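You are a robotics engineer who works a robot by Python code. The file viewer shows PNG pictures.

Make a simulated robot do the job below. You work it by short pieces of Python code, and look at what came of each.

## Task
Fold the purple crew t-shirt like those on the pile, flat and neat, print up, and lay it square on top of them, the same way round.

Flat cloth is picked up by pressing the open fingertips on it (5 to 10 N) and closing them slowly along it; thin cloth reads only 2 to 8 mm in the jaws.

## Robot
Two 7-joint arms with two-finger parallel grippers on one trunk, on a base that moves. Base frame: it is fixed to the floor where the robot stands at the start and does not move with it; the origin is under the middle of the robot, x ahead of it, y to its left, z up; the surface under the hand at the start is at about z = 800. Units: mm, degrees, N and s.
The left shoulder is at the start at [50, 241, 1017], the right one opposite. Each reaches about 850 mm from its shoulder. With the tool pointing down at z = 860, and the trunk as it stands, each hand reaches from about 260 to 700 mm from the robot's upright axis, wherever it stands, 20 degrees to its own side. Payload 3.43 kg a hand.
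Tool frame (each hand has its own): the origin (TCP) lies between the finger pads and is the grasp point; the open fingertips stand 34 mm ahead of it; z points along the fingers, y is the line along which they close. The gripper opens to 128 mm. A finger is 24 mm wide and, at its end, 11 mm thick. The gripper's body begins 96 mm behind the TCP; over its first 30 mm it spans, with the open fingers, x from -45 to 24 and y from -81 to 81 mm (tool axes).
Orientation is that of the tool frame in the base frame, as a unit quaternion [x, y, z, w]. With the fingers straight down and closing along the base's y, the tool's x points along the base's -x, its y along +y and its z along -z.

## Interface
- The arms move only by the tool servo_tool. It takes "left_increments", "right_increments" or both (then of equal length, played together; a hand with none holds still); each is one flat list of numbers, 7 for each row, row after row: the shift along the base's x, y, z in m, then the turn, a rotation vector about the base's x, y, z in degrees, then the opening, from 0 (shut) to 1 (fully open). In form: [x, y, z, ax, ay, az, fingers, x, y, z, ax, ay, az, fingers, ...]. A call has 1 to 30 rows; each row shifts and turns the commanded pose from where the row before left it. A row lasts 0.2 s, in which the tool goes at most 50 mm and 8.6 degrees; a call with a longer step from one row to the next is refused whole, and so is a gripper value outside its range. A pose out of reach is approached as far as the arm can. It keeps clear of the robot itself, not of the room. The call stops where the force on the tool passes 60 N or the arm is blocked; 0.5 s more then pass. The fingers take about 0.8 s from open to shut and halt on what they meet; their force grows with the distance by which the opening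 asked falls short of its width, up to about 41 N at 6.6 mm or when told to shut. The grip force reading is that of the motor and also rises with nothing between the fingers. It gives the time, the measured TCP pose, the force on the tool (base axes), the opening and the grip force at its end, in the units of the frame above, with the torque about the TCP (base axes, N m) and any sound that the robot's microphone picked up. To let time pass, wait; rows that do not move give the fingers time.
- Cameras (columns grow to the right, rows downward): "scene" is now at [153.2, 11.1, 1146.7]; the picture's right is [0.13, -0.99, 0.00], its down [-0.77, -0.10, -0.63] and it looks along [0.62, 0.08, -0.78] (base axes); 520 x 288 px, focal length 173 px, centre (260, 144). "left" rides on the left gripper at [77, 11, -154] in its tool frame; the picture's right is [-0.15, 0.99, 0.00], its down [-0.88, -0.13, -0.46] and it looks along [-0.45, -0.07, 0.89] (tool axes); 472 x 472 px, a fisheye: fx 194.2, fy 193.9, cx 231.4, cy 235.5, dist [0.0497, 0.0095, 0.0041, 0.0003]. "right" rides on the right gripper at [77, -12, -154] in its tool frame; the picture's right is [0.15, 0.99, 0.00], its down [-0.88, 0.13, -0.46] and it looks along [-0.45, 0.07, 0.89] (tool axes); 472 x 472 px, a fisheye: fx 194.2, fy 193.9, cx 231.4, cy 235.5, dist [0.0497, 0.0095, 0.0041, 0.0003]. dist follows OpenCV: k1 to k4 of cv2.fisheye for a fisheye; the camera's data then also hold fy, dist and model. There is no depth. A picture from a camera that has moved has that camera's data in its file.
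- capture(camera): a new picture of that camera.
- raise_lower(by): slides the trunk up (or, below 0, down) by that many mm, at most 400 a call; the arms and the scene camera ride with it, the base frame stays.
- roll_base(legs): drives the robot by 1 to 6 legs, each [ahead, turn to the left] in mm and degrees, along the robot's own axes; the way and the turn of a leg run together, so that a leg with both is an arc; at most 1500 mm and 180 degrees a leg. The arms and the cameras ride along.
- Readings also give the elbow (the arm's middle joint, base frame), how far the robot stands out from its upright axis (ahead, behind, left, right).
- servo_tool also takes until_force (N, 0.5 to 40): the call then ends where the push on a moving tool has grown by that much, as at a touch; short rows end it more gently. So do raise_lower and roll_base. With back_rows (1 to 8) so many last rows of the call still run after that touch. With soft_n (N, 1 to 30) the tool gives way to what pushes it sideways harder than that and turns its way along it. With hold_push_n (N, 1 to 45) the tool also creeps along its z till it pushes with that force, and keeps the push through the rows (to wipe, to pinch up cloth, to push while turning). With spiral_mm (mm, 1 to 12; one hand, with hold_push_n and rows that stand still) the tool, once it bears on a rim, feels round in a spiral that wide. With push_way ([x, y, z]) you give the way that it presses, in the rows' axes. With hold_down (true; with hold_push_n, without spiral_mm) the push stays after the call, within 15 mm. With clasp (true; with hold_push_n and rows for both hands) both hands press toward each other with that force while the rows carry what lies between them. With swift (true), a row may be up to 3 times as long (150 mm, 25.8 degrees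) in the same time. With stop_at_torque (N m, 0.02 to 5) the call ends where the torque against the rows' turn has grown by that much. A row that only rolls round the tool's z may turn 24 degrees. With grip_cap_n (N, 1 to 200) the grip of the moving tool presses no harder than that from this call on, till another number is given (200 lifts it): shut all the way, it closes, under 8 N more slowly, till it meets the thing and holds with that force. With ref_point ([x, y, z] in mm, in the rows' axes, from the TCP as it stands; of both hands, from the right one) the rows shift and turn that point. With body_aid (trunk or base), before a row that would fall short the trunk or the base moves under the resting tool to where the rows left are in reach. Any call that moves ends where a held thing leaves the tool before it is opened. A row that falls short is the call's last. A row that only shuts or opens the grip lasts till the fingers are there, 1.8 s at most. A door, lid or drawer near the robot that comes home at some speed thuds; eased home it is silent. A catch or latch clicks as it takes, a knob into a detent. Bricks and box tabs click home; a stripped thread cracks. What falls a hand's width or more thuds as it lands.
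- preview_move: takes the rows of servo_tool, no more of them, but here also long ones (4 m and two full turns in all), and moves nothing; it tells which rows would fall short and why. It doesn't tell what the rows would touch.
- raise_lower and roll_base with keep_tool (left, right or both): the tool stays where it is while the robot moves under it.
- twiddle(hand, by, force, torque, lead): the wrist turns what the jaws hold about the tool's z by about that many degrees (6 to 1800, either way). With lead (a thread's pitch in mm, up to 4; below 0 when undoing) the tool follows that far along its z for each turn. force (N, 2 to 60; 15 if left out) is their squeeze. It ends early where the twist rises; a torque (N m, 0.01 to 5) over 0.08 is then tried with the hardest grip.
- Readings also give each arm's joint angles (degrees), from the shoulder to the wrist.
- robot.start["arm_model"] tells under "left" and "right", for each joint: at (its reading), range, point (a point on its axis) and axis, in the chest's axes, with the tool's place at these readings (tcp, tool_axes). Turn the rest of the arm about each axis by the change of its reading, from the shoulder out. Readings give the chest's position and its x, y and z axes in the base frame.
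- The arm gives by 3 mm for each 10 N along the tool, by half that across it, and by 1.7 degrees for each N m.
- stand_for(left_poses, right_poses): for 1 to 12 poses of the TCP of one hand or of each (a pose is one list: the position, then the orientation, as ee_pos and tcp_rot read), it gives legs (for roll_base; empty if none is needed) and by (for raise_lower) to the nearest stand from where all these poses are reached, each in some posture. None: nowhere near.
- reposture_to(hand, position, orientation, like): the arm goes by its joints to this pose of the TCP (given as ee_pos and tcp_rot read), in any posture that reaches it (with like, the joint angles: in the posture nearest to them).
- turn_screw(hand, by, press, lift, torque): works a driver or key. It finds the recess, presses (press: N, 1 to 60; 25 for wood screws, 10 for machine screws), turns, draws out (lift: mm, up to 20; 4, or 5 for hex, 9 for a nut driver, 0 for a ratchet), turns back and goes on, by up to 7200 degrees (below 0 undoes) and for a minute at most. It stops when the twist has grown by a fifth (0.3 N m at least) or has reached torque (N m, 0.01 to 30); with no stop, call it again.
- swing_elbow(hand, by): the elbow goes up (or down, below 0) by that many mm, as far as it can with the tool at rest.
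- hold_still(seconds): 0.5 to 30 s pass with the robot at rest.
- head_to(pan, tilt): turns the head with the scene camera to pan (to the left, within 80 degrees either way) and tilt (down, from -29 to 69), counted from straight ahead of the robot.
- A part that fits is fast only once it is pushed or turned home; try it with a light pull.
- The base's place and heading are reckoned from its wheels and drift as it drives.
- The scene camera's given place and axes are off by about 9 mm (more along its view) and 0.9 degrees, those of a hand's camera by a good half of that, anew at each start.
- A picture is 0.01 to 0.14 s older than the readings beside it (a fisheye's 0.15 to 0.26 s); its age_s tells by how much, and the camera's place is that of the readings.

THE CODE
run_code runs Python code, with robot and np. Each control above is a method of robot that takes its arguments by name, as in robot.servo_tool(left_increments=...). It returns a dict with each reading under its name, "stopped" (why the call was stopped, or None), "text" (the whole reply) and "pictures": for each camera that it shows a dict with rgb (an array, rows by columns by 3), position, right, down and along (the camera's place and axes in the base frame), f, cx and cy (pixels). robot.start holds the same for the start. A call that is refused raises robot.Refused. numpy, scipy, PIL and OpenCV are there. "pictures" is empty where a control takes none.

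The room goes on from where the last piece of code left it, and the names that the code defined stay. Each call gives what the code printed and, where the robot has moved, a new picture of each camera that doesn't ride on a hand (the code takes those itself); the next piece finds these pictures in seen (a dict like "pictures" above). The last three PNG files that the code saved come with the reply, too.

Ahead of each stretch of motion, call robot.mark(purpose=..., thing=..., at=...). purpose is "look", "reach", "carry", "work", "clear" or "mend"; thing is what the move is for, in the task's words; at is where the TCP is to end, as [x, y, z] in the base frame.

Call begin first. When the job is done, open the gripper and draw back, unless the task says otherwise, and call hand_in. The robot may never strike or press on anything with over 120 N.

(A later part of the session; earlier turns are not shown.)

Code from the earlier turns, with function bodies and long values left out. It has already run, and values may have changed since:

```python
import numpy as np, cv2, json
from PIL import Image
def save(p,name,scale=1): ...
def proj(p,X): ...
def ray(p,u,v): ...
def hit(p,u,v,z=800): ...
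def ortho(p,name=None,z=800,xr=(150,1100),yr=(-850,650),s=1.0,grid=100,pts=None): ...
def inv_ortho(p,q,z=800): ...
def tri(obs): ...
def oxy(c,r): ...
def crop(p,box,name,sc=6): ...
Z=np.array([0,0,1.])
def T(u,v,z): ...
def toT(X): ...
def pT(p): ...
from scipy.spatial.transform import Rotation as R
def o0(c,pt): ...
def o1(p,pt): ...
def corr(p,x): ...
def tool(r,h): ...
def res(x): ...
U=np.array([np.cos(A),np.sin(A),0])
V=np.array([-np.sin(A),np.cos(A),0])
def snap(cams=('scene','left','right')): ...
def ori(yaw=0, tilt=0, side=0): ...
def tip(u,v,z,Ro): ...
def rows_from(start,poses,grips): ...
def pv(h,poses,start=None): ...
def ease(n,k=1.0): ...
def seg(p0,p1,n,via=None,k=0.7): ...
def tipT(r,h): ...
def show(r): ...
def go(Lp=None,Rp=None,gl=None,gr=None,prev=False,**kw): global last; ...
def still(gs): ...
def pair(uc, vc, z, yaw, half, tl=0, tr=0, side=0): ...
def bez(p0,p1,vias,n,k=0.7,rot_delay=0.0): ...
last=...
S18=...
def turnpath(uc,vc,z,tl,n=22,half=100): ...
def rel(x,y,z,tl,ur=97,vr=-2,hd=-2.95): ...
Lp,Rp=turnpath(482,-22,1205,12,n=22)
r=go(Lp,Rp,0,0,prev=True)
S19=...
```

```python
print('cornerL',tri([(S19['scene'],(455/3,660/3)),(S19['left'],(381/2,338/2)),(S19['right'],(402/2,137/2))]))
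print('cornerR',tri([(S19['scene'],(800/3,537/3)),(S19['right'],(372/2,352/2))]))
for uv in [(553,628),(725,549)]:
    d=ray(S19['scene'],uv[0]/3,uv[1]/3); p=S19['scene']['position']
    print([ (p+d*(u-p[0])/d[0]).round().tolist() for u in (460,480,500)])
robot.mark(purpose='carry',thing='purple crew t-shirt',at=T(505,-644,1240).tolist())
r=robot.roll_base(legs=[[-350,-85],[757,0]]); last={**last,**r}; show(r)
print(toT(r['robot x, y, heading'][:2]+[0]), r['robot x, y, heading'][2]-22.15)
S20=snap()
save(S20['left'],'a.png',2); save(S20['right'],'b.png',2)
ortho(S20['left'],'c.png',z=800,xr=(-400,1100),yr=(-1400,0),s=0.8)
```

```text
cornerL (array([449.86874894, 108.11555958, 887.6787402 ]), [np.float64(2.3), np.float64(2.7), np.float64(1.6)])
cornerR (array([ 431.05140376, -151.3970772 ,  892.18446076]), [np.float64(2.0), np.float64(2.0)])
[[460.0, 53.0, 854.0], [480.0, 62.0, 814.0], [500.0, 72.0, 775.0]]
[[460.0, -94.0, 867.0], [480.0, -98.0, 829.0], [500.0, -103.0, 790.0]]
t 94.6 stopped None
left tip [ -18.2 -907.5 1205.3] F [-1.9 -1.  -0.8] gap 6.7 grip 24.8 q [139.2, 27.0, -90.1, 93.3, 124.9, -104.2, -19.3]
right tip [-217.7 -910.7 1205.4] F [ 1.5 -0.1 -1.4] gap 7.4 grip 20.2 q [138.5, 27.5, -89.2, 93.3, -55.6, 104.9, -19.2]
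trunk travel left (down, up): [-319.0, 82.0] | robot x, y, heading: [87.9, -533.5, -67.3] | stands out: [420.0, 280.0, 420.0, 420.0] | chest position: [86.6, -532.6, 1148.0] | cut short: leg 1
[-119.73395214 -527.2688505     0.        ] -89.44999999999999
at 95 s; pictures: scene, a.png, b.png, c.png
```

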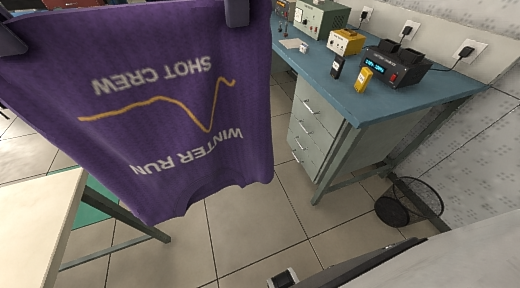

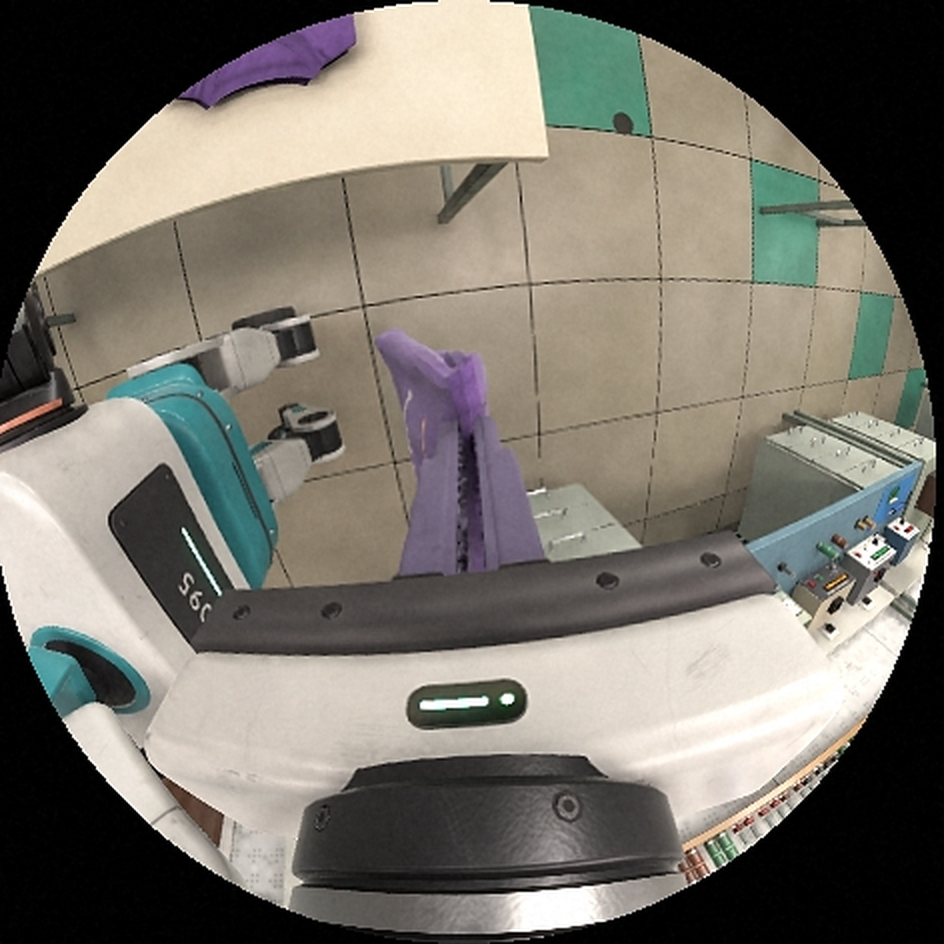

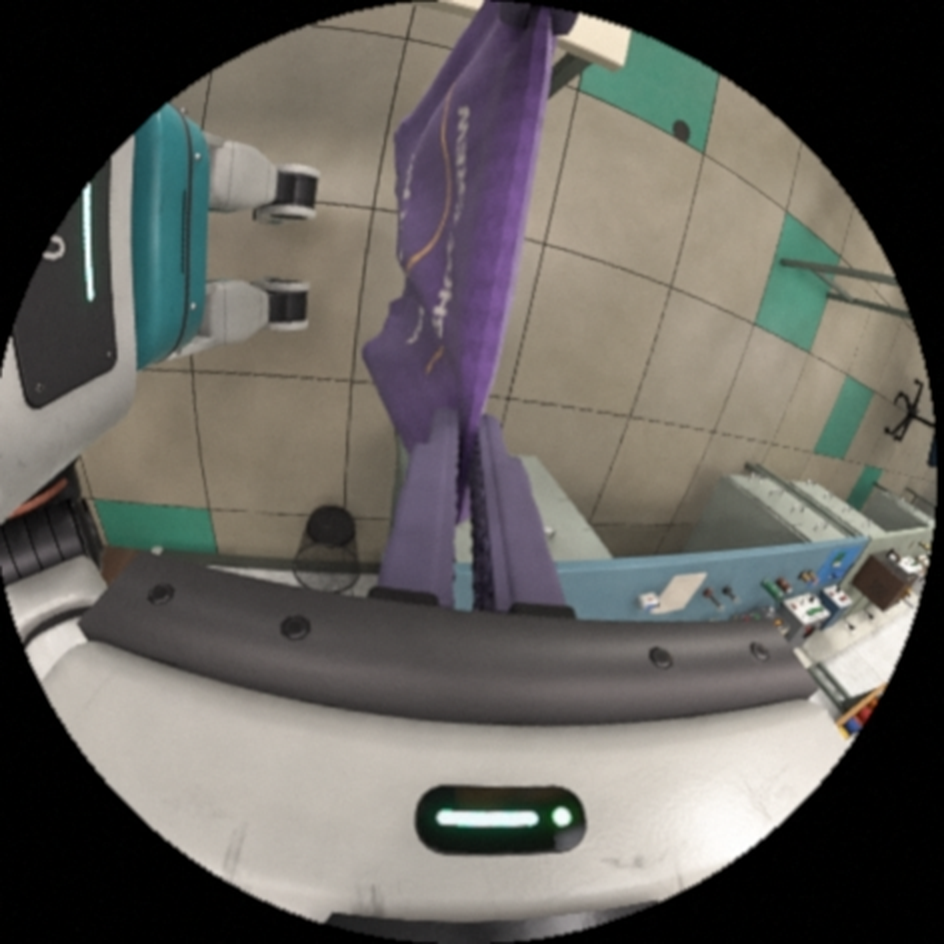

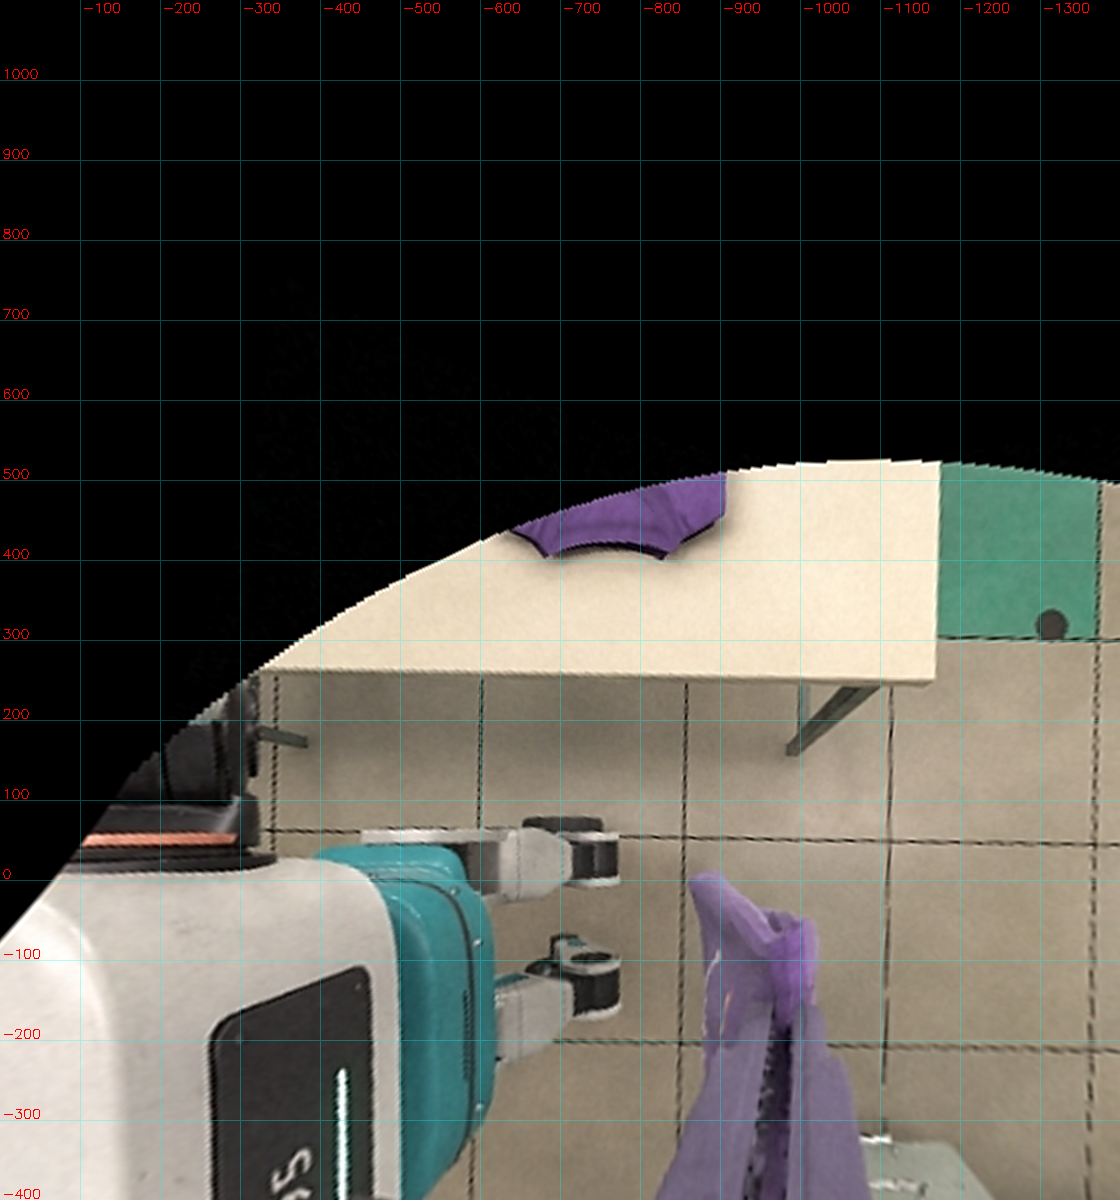

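```python
print(r['text']); print({k:v for k,v in r.items() if k not in('text','pictures') and not k.startswith(('left','right'))})
def relb(X,r=last):
    x,y,h=r['robot x, y, heading']; p=toT([x,y,0]); a=np.radians(h-22.15); d=np.asarray(X)-p
    return np.array([d[0]*np.cos(a)+d[1]*np.sin(a),-d[0]*np.sin(a)+d[1]*np.cos(a),d[2]]).round()
for n,a,b in [('screwL',(228,429),(197,156)),('screwR',(273,534),(193,306)),('kneeL',(316,335),(318,185)),('kneeR',(341,432),(307,303)),('thighL',(272,350),(275,178))]:
    X,e=tri([(S20['left'],(a[0]/2,a[1]/2)),(S20['right'],(b[0]/2,b[1]/2))]); print(n,relb(X),e)
```

```text
time: 94.6
left_ee_pos: [322.6, -841.0, 1238.6]
left_tcp_rot: [0.975, 0.197, 0.021, 0.101]
left_wrist_force: [-1.4, -1.6, -0.8]
left_torque: [0.31, -0.38, 0.08]
left_finger_gap: 6.7
left_grasp_force: 24.8
left_joint angles: [139.2, 27.0, -90.1, 93.3, 124.9, -104.2, -19.3]
left_elbow: [514.0, -610.0, 1364.0]
right_ee_pos: [139.1, -919.1, 1238.7]
right_tcp_rot: [0.975, 0.195, 0.02, 0.101]
right_wrist_force: [1.4, 0.5, -1.4]
right_torque: [-0.04, 0.18, 0.15]
right_finger_gap: 7.4
right_grasp_force: 20.2
right_joint angles: [138.5, 27.5, -89.2, 93.3, -55.6, 104.9, -19.2]
right_elbow: [-159.0, -895.0, 1361.0]
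trunk travel left (down, up): [-319.0, 82.0]
robot x, y, heading: [87.9, -533.5, -67.3]
stands out: [420.0, 280.0, 420.0, 420.0]
chest position: [86.6, -532.6, 1148.0]
chest axes: [[0.3875, -0.9219, 0.0006], [0.9219, 0.3875, 0.0], [-0.0002, 0.0006, 1.0]]
head pan, tilt: [-22.0, 50.0]
cut short: leg 1
{'stopped': None, 'time': 94.6, 'trunk travel left (down, up)': [-319.0, 82.0], 'robot x, y, heading': [87.9, -533.5, -67.3], 'stands out': [420.0, 280.0, 420.0, 420.0], 'chest position': [86.6, -532.6, 1148.0], 'chest axes': [[0.3875, -0.9219, 0.0006], [0.9219, 0.3875, 0.0], [-0.0002, 0.0006, 1.0]], 'head pan, tilt': [-22.0, 50.0], 'cut short': 'leg 1'}
screwL [145.  74. 961.] [np.float64(0.9), np.float64(0.9)]
screwR [147. -77. 963.] [np.float64(1.3), np.float64(1.3)]
kneeL [200. 128. 522.] [np.float64(3.9), np.float64(3.9)]
kneeR [ 189. -121.  467.] [np.float64(3.6), np.float64(3.6)]
thighL [123. 125. 593.] [np.float64(3.2), np.float64(3.2)]
at 95 s; pictures: none, as the robot has not moved
```

```python
robot.mark(purpose='carry',thing='purple crew t-shirt',at=T(485,-650,1240).tolist())
r=robot.roll_base(legs=[[342,88]]); last={**last,**r}; show(r)
print(toT(r['robot x, y, heading'][:2]+[0]), r['robot x, y, heading'][2]-22.15)
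S21=snap()
ims=[ortho(S21[c],z=836,xr=(200,850),yr=(-1000,-500),s=1.4,grid=50) for c in ('left','right')]
Image.fromarray(np.hstack(ims)).save('a.png')
save(S21['scene'],'b.png',3)
ims=[ortho(S21[c],z=800,xr=(100,1100),yr=(-1250,-250),s=0.75,grid=100) for c in ('left','right')]
Image.fromarray(np.hstack(ims)).save('c.png')
```

```text
t 99.1 stopped None
left tip [ 482.9 -659.2 1204.7] F [ 1.2 -0.3 -1.6] gap 6.7 grip 24.9 q [139.2, 27.0, -90.0, 93.3, 124.8, -104.2, -19.1]
right tip [ 481.6 -858.3 1205.4] F [ 0.9  1.1 -1. ] gap 7.4 grip 19.5 q [138.4, 27.5, -89.1, 93.3, -55.7, 104.9, -19.4]
trunk travel left (down, up): [-319.0, 82.0] | robot x, y, heading: [377.0, -663.8, 21.4] | stands out: [420.0, 280.0, 420.0, 420.0] | chest position: [375.5, -659.8, 1148.0] | cut short: leg 1
[  98.90309973 -756.95284983    0.        ] -0.75
at 99 s; pictures: scene, a.png, b.png, c.png
```

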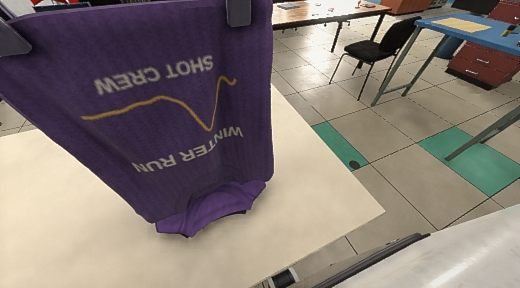

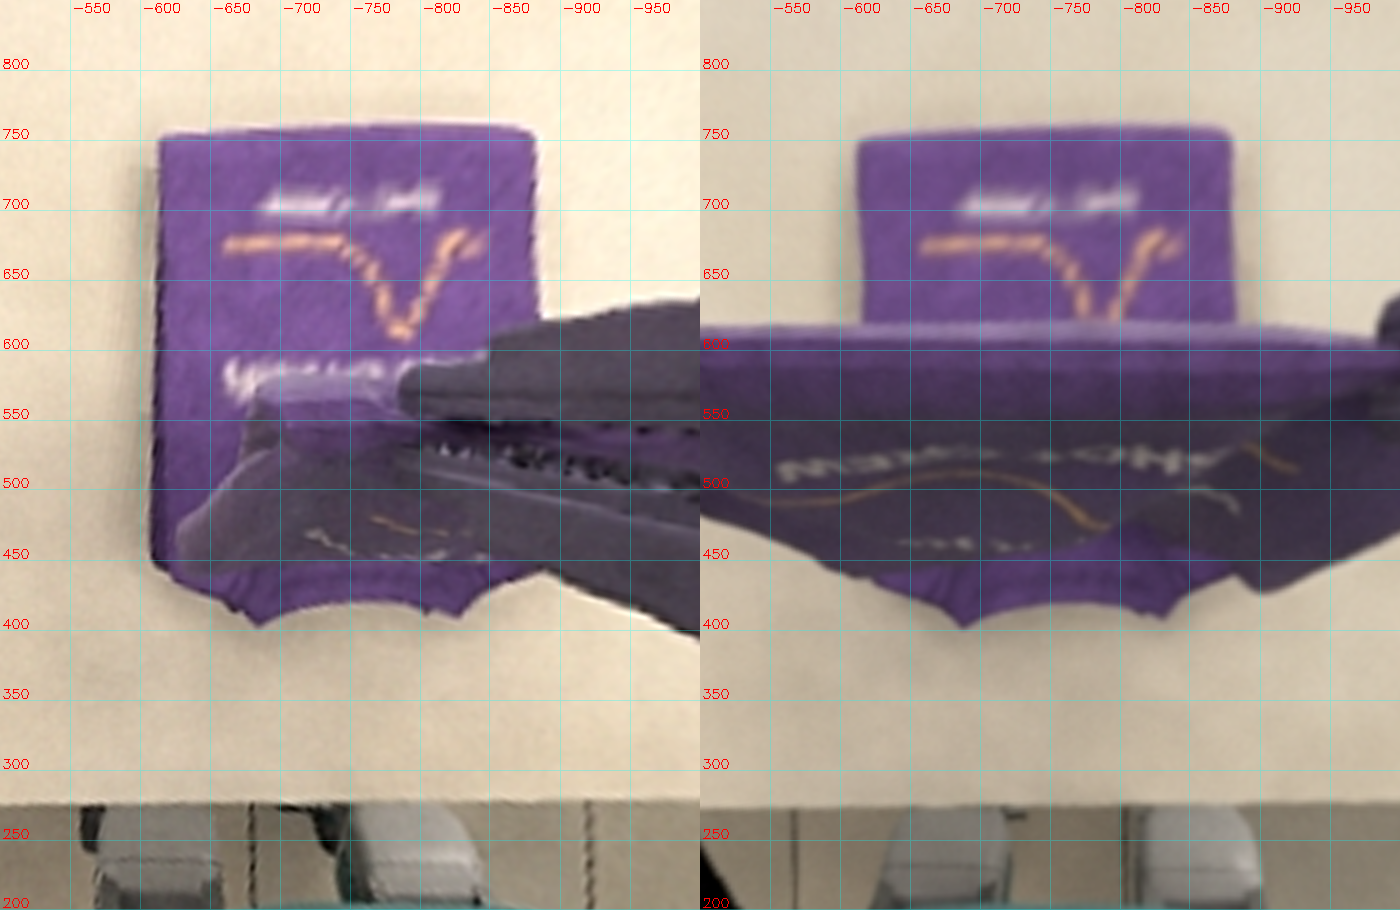

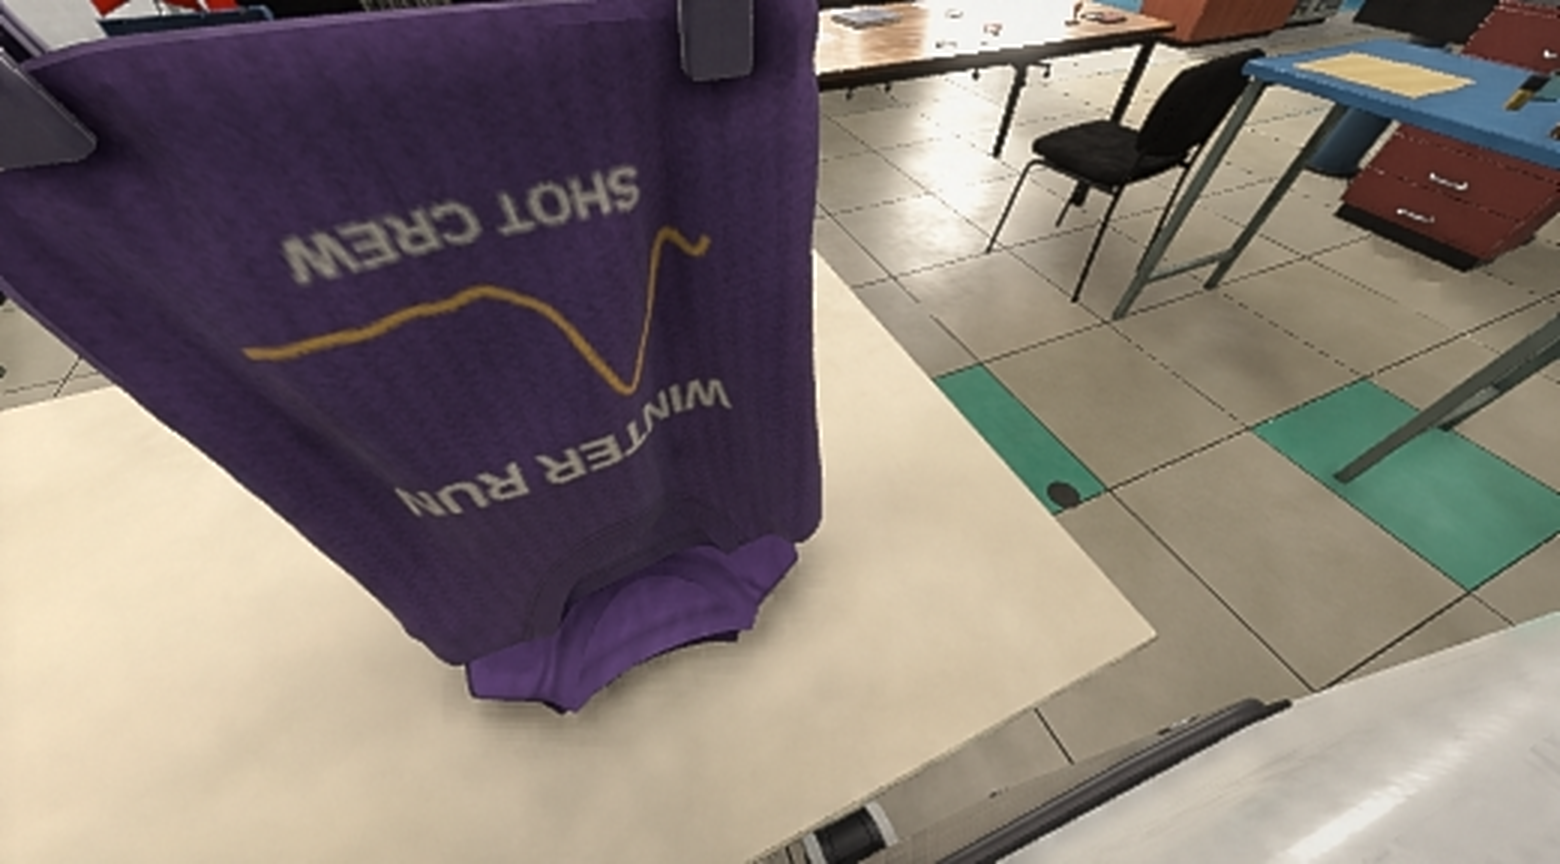

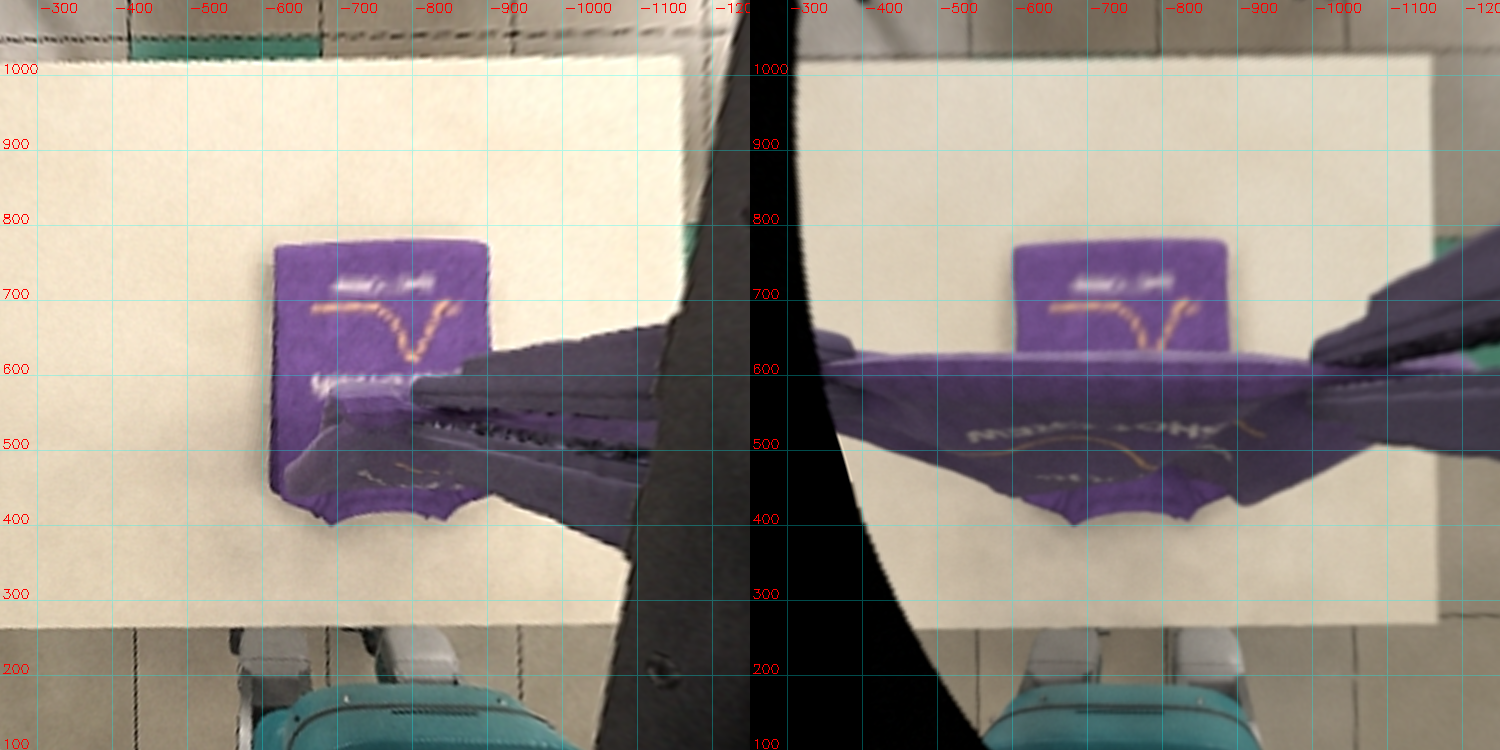

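```python
print('hem corner',[hit(S18['scene'],735/3,695/3,z=z).round() for z in (860,880)],'collar corner',[hit(S18['scene'],652/3,758/3,z=z).round() for z in (850,865)])
from scipy.interpolate import PchipInterpolator, CubicSpline
def lay(u,z,tl,half=100,yaw=1.0):
    vc=-754+(u-410)*5/330
    a=np.radians(yaw); d=np.array([-np.sin(a),np.cos(a)]); Ro=R.from_rotvec(Z*a)*ori(0,tl)
    return tip(u+half*d[0],vc+half*d[1],z,Ro),tip(u-half*d[0],vc-half*d[1],z,Ro)
W=np.array([[482,1205,12],[440,1204,9],[402,1196,6],[398,1172,5],[424,1138,5],[455,1108,5],[500,1068,4.5]])
s=np.r_[0,np.cumsum(np.linalg.norm(np.diff(W[:,:2],axis=0),axis=1))]
cs=CubicSpline(s,W,bc_type='natural')
n=22
pts=cs(ease(n,0.6)*s[-1]); print(pts.round().tolist())
Lp,Rp=zip(*[lay(*p) for p in pts]); Lp=list(Lp);Rp=list(Rp)
r=go(Lp,Rp,0,0,prev=True)
full=[lay(500+(740-500)*f,1068+(861-1068)*f,4.5*(1-f)) for f in np.linspace(0,1,7)[1:]]
r2=go(Lp+[f[0] for f in full],Rp+[f[1] for f in full],0,0,prev=True)
```

```text
hem corner [array([353., -59., 860.]), array([348., -58., 880.])] collar corner [array([342.,   7., 850.]), array([339.,   5., 865.])]
[[477.0, 1205.0, 12.0], [470.0, 1204.0, 11.0], [462.0, 1204.0, 11.0], [453.0, 1204.0, 10.0], [441.0, 1204.0, 9.0], [427.0, 1204.0, 8.0], [413.0, 1203.0, 7.0], [402.0, 1196.0, 6.0], [397.0, 1183.0, 5.0], [400.0, 1167.0, 5.0], [407.0, 1154.0, 5.0], [419.0, 1143.0, 5.0], [430.0, 1132.0, 5.0], [441.0, 1122.0, 5.0], [450.0, 1112.0, 5.0], [460.0, 1103.0, 5.0], [469.0, 1095.0, 5.0], [477.0, 1088.0, 5.0], [484.0, 1081.0, 5.0], [491.0, 1076.0, 5.0], [496.0, 1071.0, 5.0], [500.0, 1068.0, 4.0]]
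left_increments 22 max step 15.8 1.5
right_increments 22 max step 15.8 1.5
every row is in reach
left_increments 28 max step 53.2 1.5
right_increments 28 max step 53.2 1.5
every row is in reach
at 102 s; pictures: scene
```

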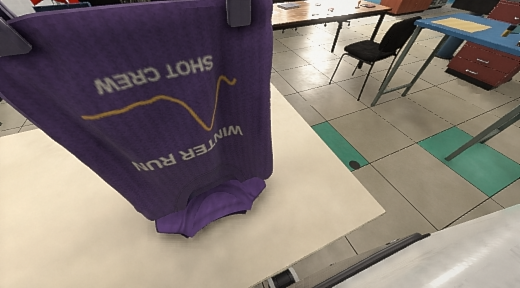

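```python
W=np.array([[482,1205,12],[440,1204,9],[401,1196,6],[395,1172,5],[418,1138,5],[450,1108,5],[496,1068,4.5]])
s=np.r_[0,np.cumsum(np.linalg.norm(np.diff(W[:,:2],axis=0),axis=1))]
cs=CubicSpline(s,W,bc_type='natural')
pts=cs(ease(24,0.5)*s[-1])
Lp,Rp=zip(*[lay(*p) for p in pts]); Lp=list(Lp);Rp=list(Rp)
r=go(Lp,Rp,0,0,prev=True)
if 'every row' in r['text']:
    robot.mark(purpose='carry',thing='purple crew t-shirt',at=lay(740,861,0)[0][0].tolist())
    go(Lp,Rp,0,0)
    S22=snap()
    save(S22['left'],'a.png',2); save(S22['right'],'b.png',2); save(S22['scene'],'c.png',3)
```

```text
left_increments 24 max step 13.9 1.5
right_increments 24 max step 13.9 1.5
every row is in reach
left_increments 24 max step 13.9 1.5
right_increments 24 max step 13.9 1.5
t 109.9 stopped None
left tip [ 494.6 -652.1 1067.9] F [ 0.1 -1.8 -1.9] gap 6.4 grip 25.0 q [126.8, 31.5, -97.8, 106.4, 118.7, -91.8, -15.0]
right tip [ 498.1 -852.5 1068.1] F [ 0.8  1.9 -0.1] gap 7.4 grip 19.7 q [124.5, 30.0, -95.5, 104.5, -62.6, 92.7, -17.5]
left joints allow a turn about the tool's z of: [160.0, -220.0] | right joints allow a turn about the tool's z of: [220.0, -160.0] | trunk travel left (down, up): [-319.0, 82.0] | robot x, y, heading: [377.2, -663.7, 21.4] | stands out: [460.0, 280.0, 450.0, 440.0] | chest position: [375.8, -659.7, 1148.8]
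at 110 s; pictures: scene, a.png, b.png, c.png
```

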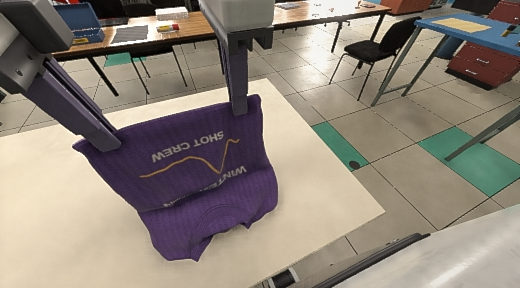

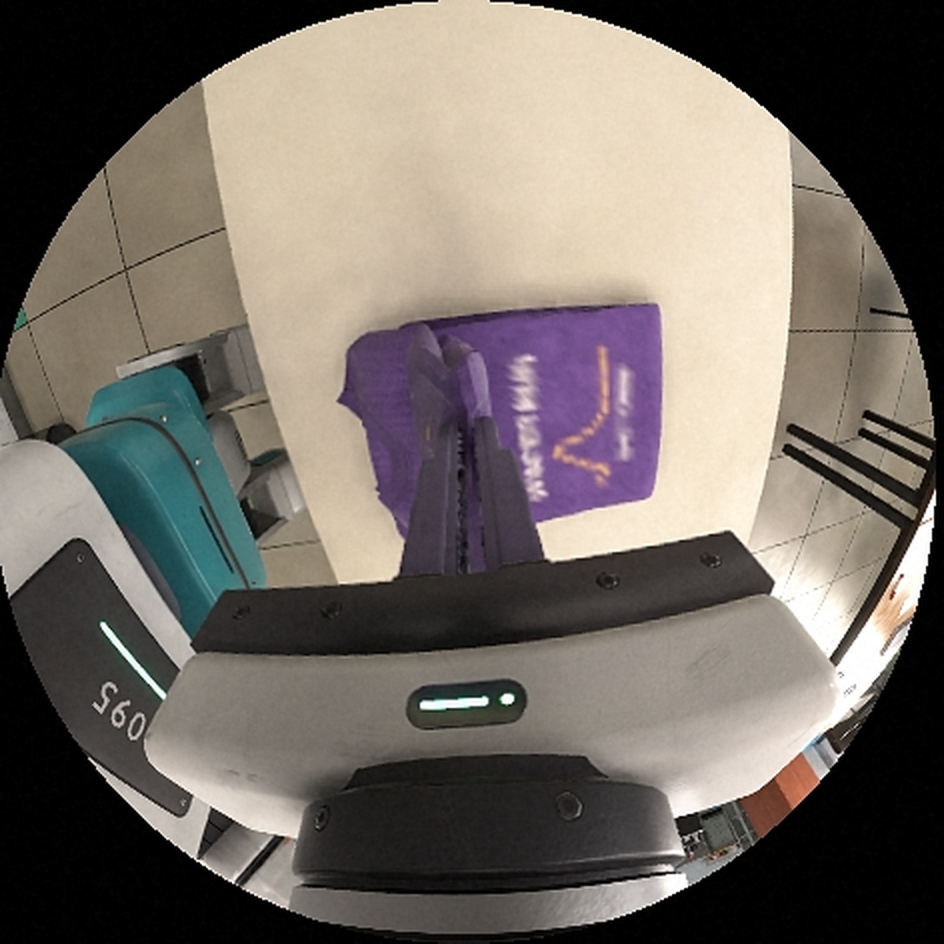

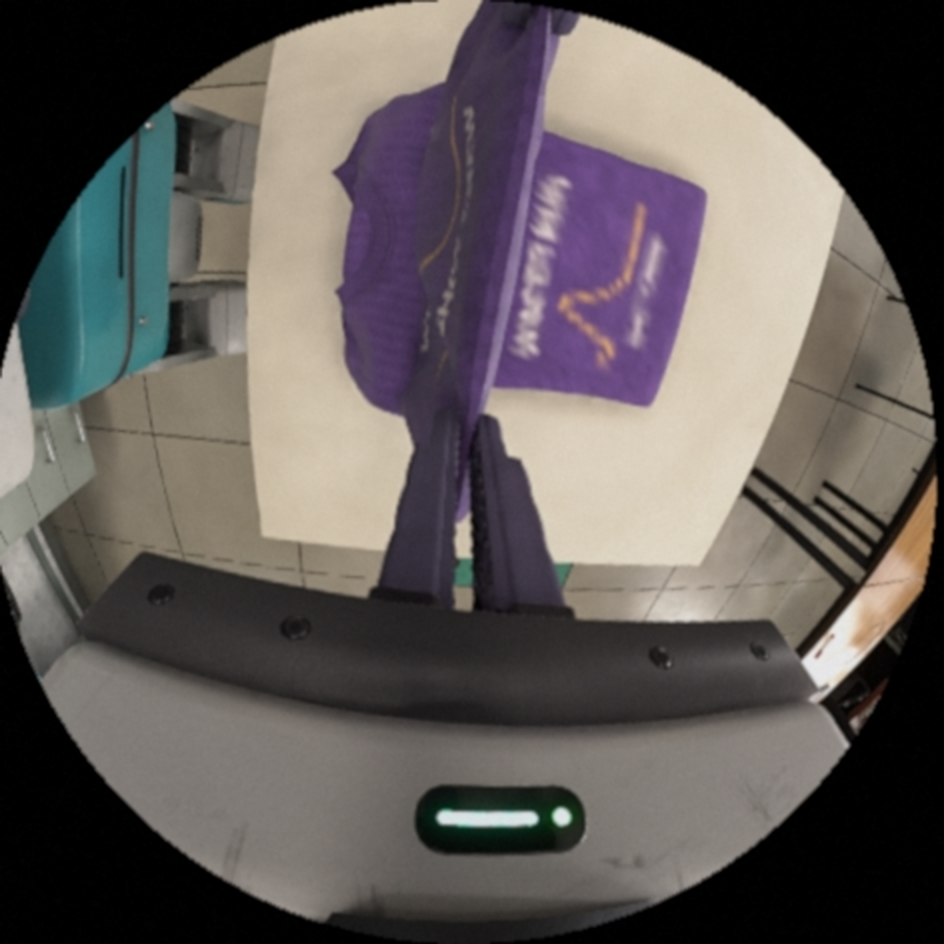

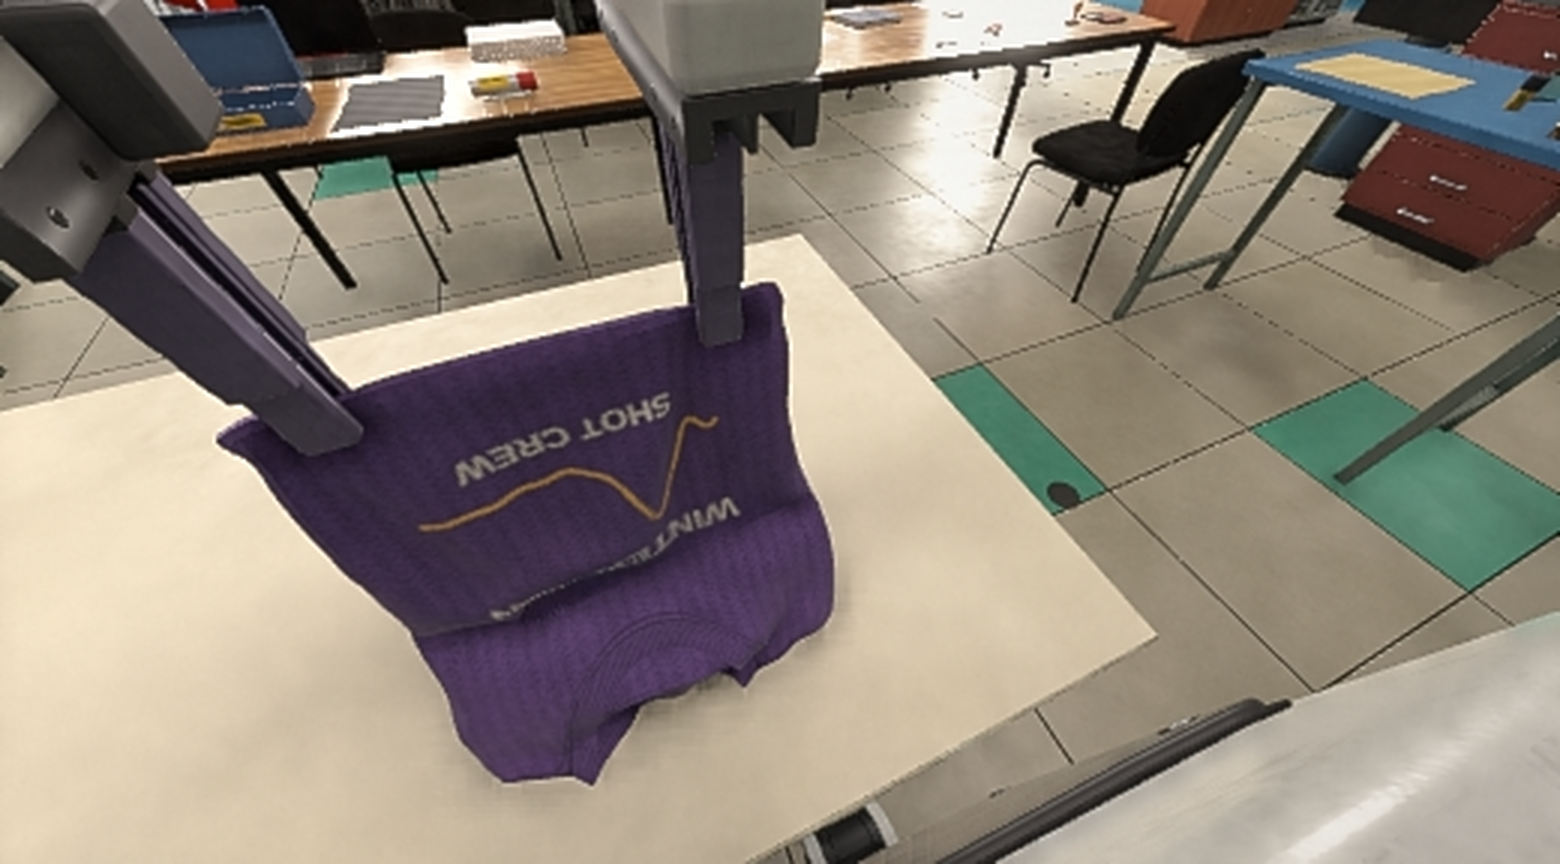

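```python
t=ease(24,0.6)
pts=[(496+(732-496)*f,1068+(864-1068)*f,4.5*(1-f)) for f in t]
Lp,Rp=zip(*[lay(*p) for p in pts]); Lp=list(Lp);Rp=list(Rp)
r=go(Lp,Rp,0,0,prev=True)
if 'every row' in r['text']:
    robot.mark(purpose='carry',thing='purple crew t-shirt',at=Lp[-1][0].tolist())
    go(Lp,Rp,0,0)
    S23=snap()
    save(S23['left'],'a.png',2); save(S23['right'],'b.png',2); ortho(S23['scene'],'c.png',z=850,xr=(330,850),yr=(-1000,-500),s=2,grid=50)
```

```text
left_increments 24 max step 17.5 0.3
right_increments 24 max step 17.5 0.3
every row is in reach
left_increments 24 max step 17.5 0.3
right_increments 24 max step 17.5 0.3
t 116.1 stopped None
left tip [ 729.4 -649.4  864.5] F [-0.3 -1.4 -1.1] gap 6.7 grip 25.2 q [93.4, 4.1, -105.7, 35.5, 104.5, -83.8, -58.1]
right tip [ 732.9 -848.8  864.2] F [-0.4  2.3 -0.6] gap 7.4 grip 19.7 q [91.8, -3.2, -105.1, 24.3, -75.6, 85.5, -65.0]
left joints allow a turn about the tool's z of: [110.0, -230.0] | right joints allow a turn about the tool's z of: [240.0, -100.0] | trunk travel left (down, up): [-319.0, 82.0] | robot x, y, heading: [377.2, -663.7, 21.4] | stands out: [700.0, 280.0, 310.0, 300.0] | chest position: [375.5, -659.9, 1148.5]
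at 116 s; pictures: scene, a.png, b.png, c.png
```

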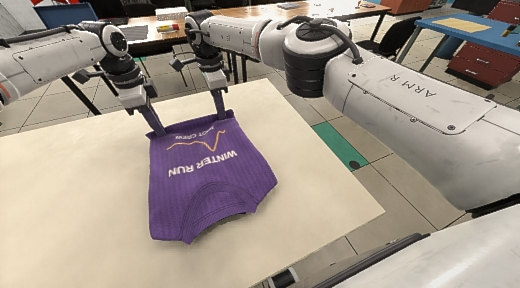

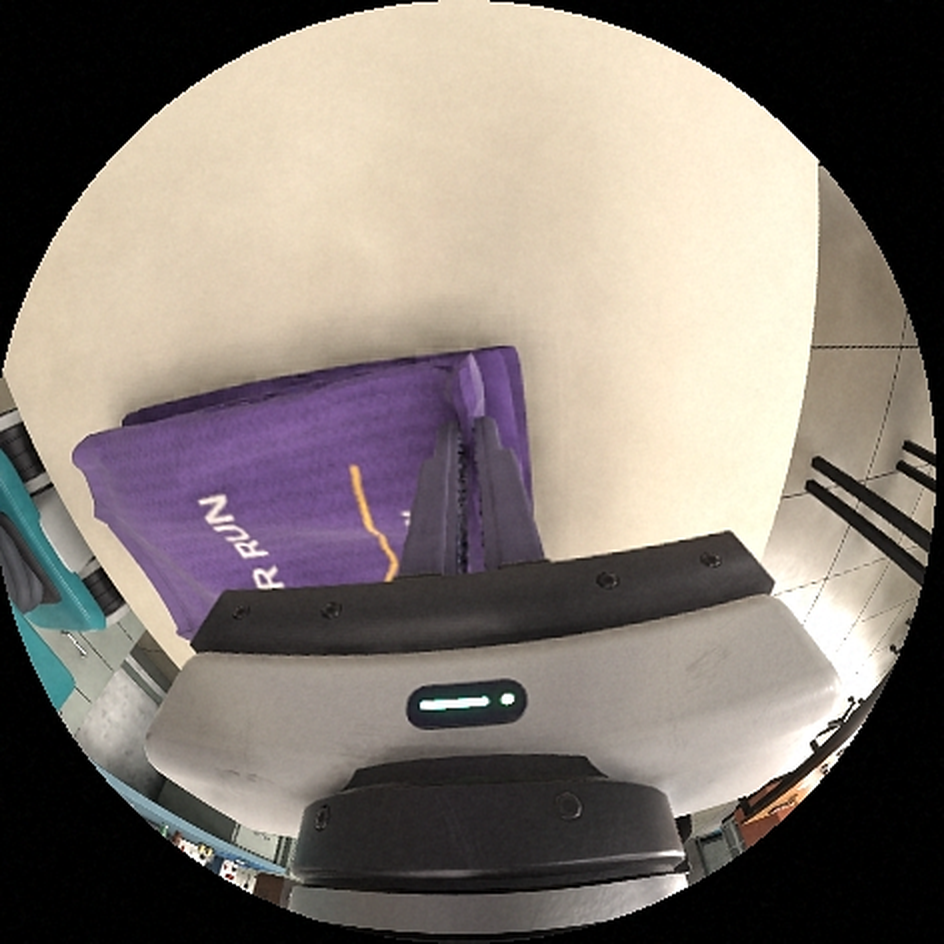

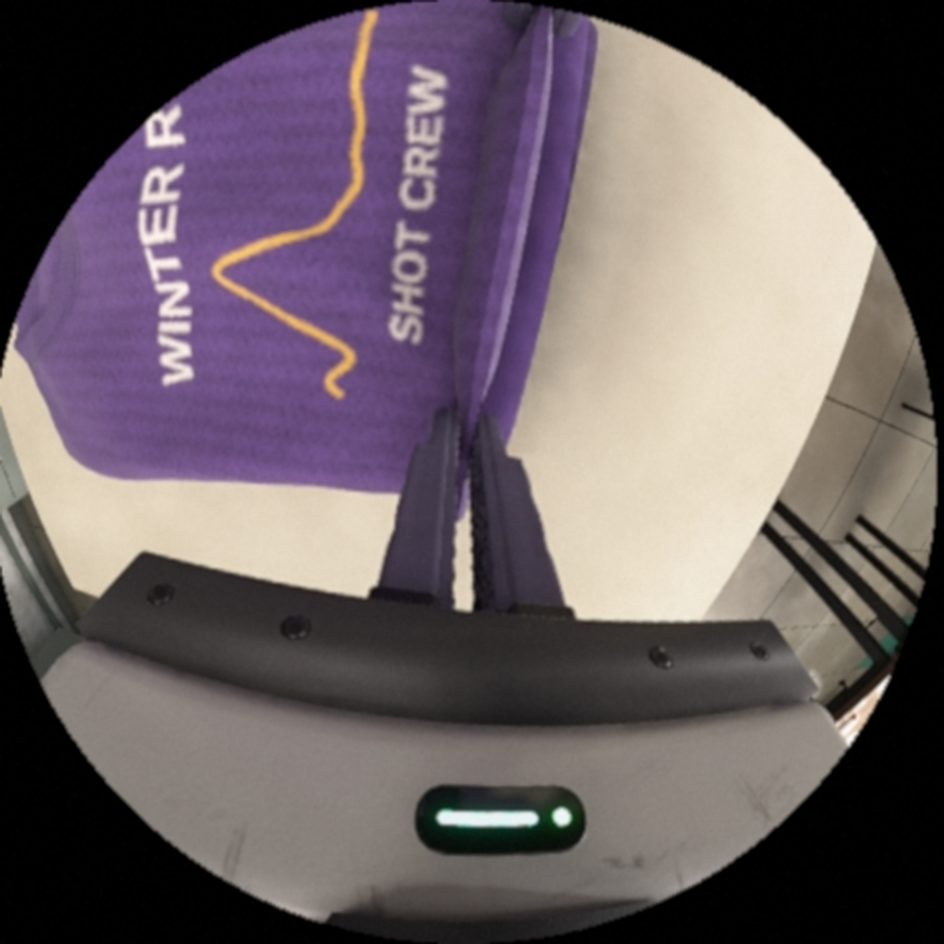

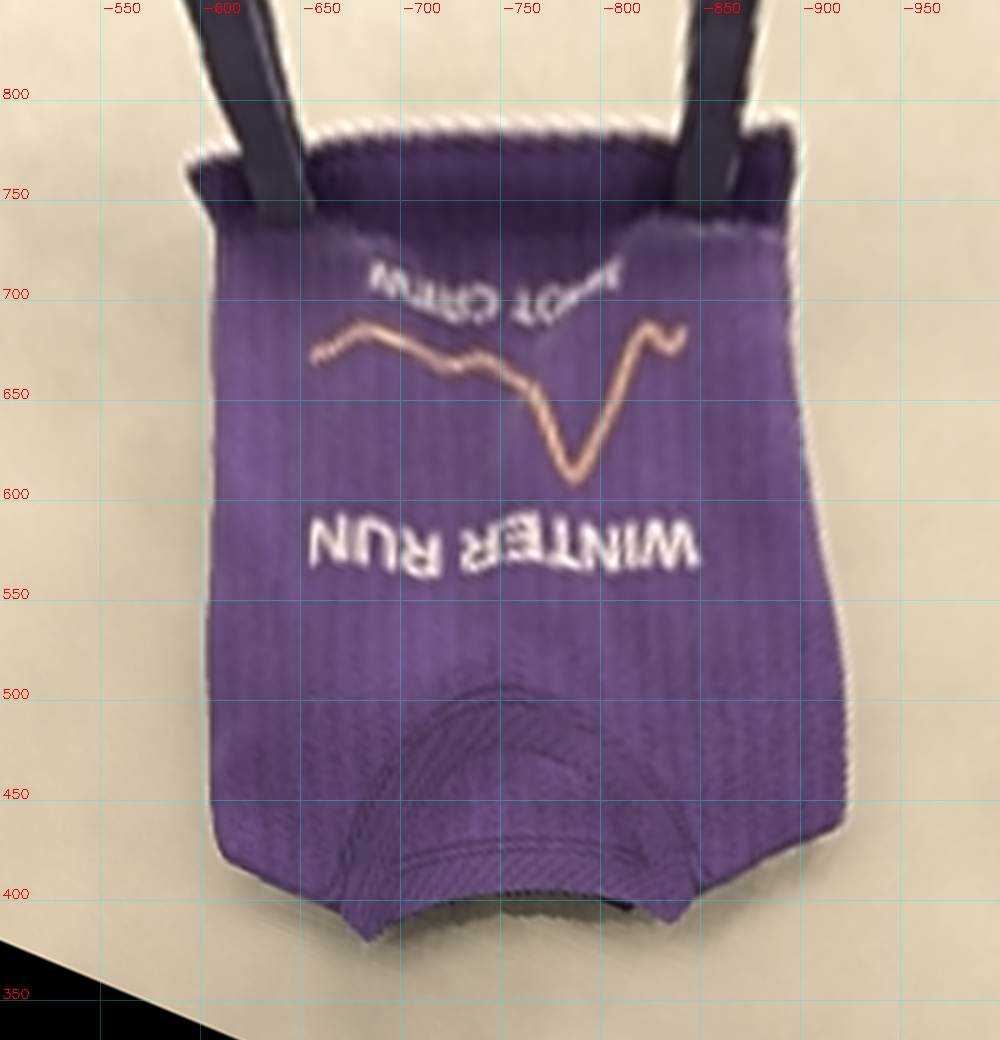

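```python
a,b=lay(744,859,2.5,yaw=0.8)
Lp=seg(tool(last,'left'),a,4); Rp=seg(tool(last,'right'),b,4)
r=go(Lp,Rp,0,0,prev=True)
if 'every row' in r['text']:
    robot.mark(purpose='carry',thing='purple crew t-shirt',at=a[0].tolist())
    go(Lp,Rp,0,0)
    S24=snap()
    ims=[ortho(S24[c],z=845,xr=(330,850),yr=(-960,-560),s=1.8,grid=50) for c in ('left','right')]
    Image.fromarray(np.hstack(ims)).save('a.png')
    crop(S24['scene'],(130,90,300,260),'b.png',6); ortho(S24['scene'],'c.png',z=850,xr=(330,850),yr=(-1000,-500),s=2,grid=50)
```

```text
left_increments 4 max step 4.2 0.8
right_increments 4 max step 3.9 0.8
every row is in reach
left_increments 4 max step 4.2 0.8
right_increments 4 max step 3.9 0.8
t 117.7 stopped None
left tip [ 742.2 -649.1  859.1] F [-0.2 -0.8 -0.2] gap 6.7 grip 25.6 q [92.5, 3.3, -105.5, 33.3, 103.3, -81.6, -59.6]
right tip [ 745.3 -849.1  858.9] F [-0.9  1.9  1.7] gap 7.4 grip 19.0 q [91.1, -3.6, -105.4, 23.2, -76.5, 82.8, -65.3]
left joints allow a turn about the tool's z of: [110.0, -230.0] | right joints allow a turn about the tool's z of: [240.0, -100.0] | trunk travel left (down, up): [-319.0, 82.0] | robot x, y, heading: [377.2, -663.7, 21.4] | stands out: [710.0, 280.0, 310.0, 300.0] | chest position: [375.4, -660.1, 1148.5]
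at 118 s; pictures: scene, a.png, b.png, c.png
```

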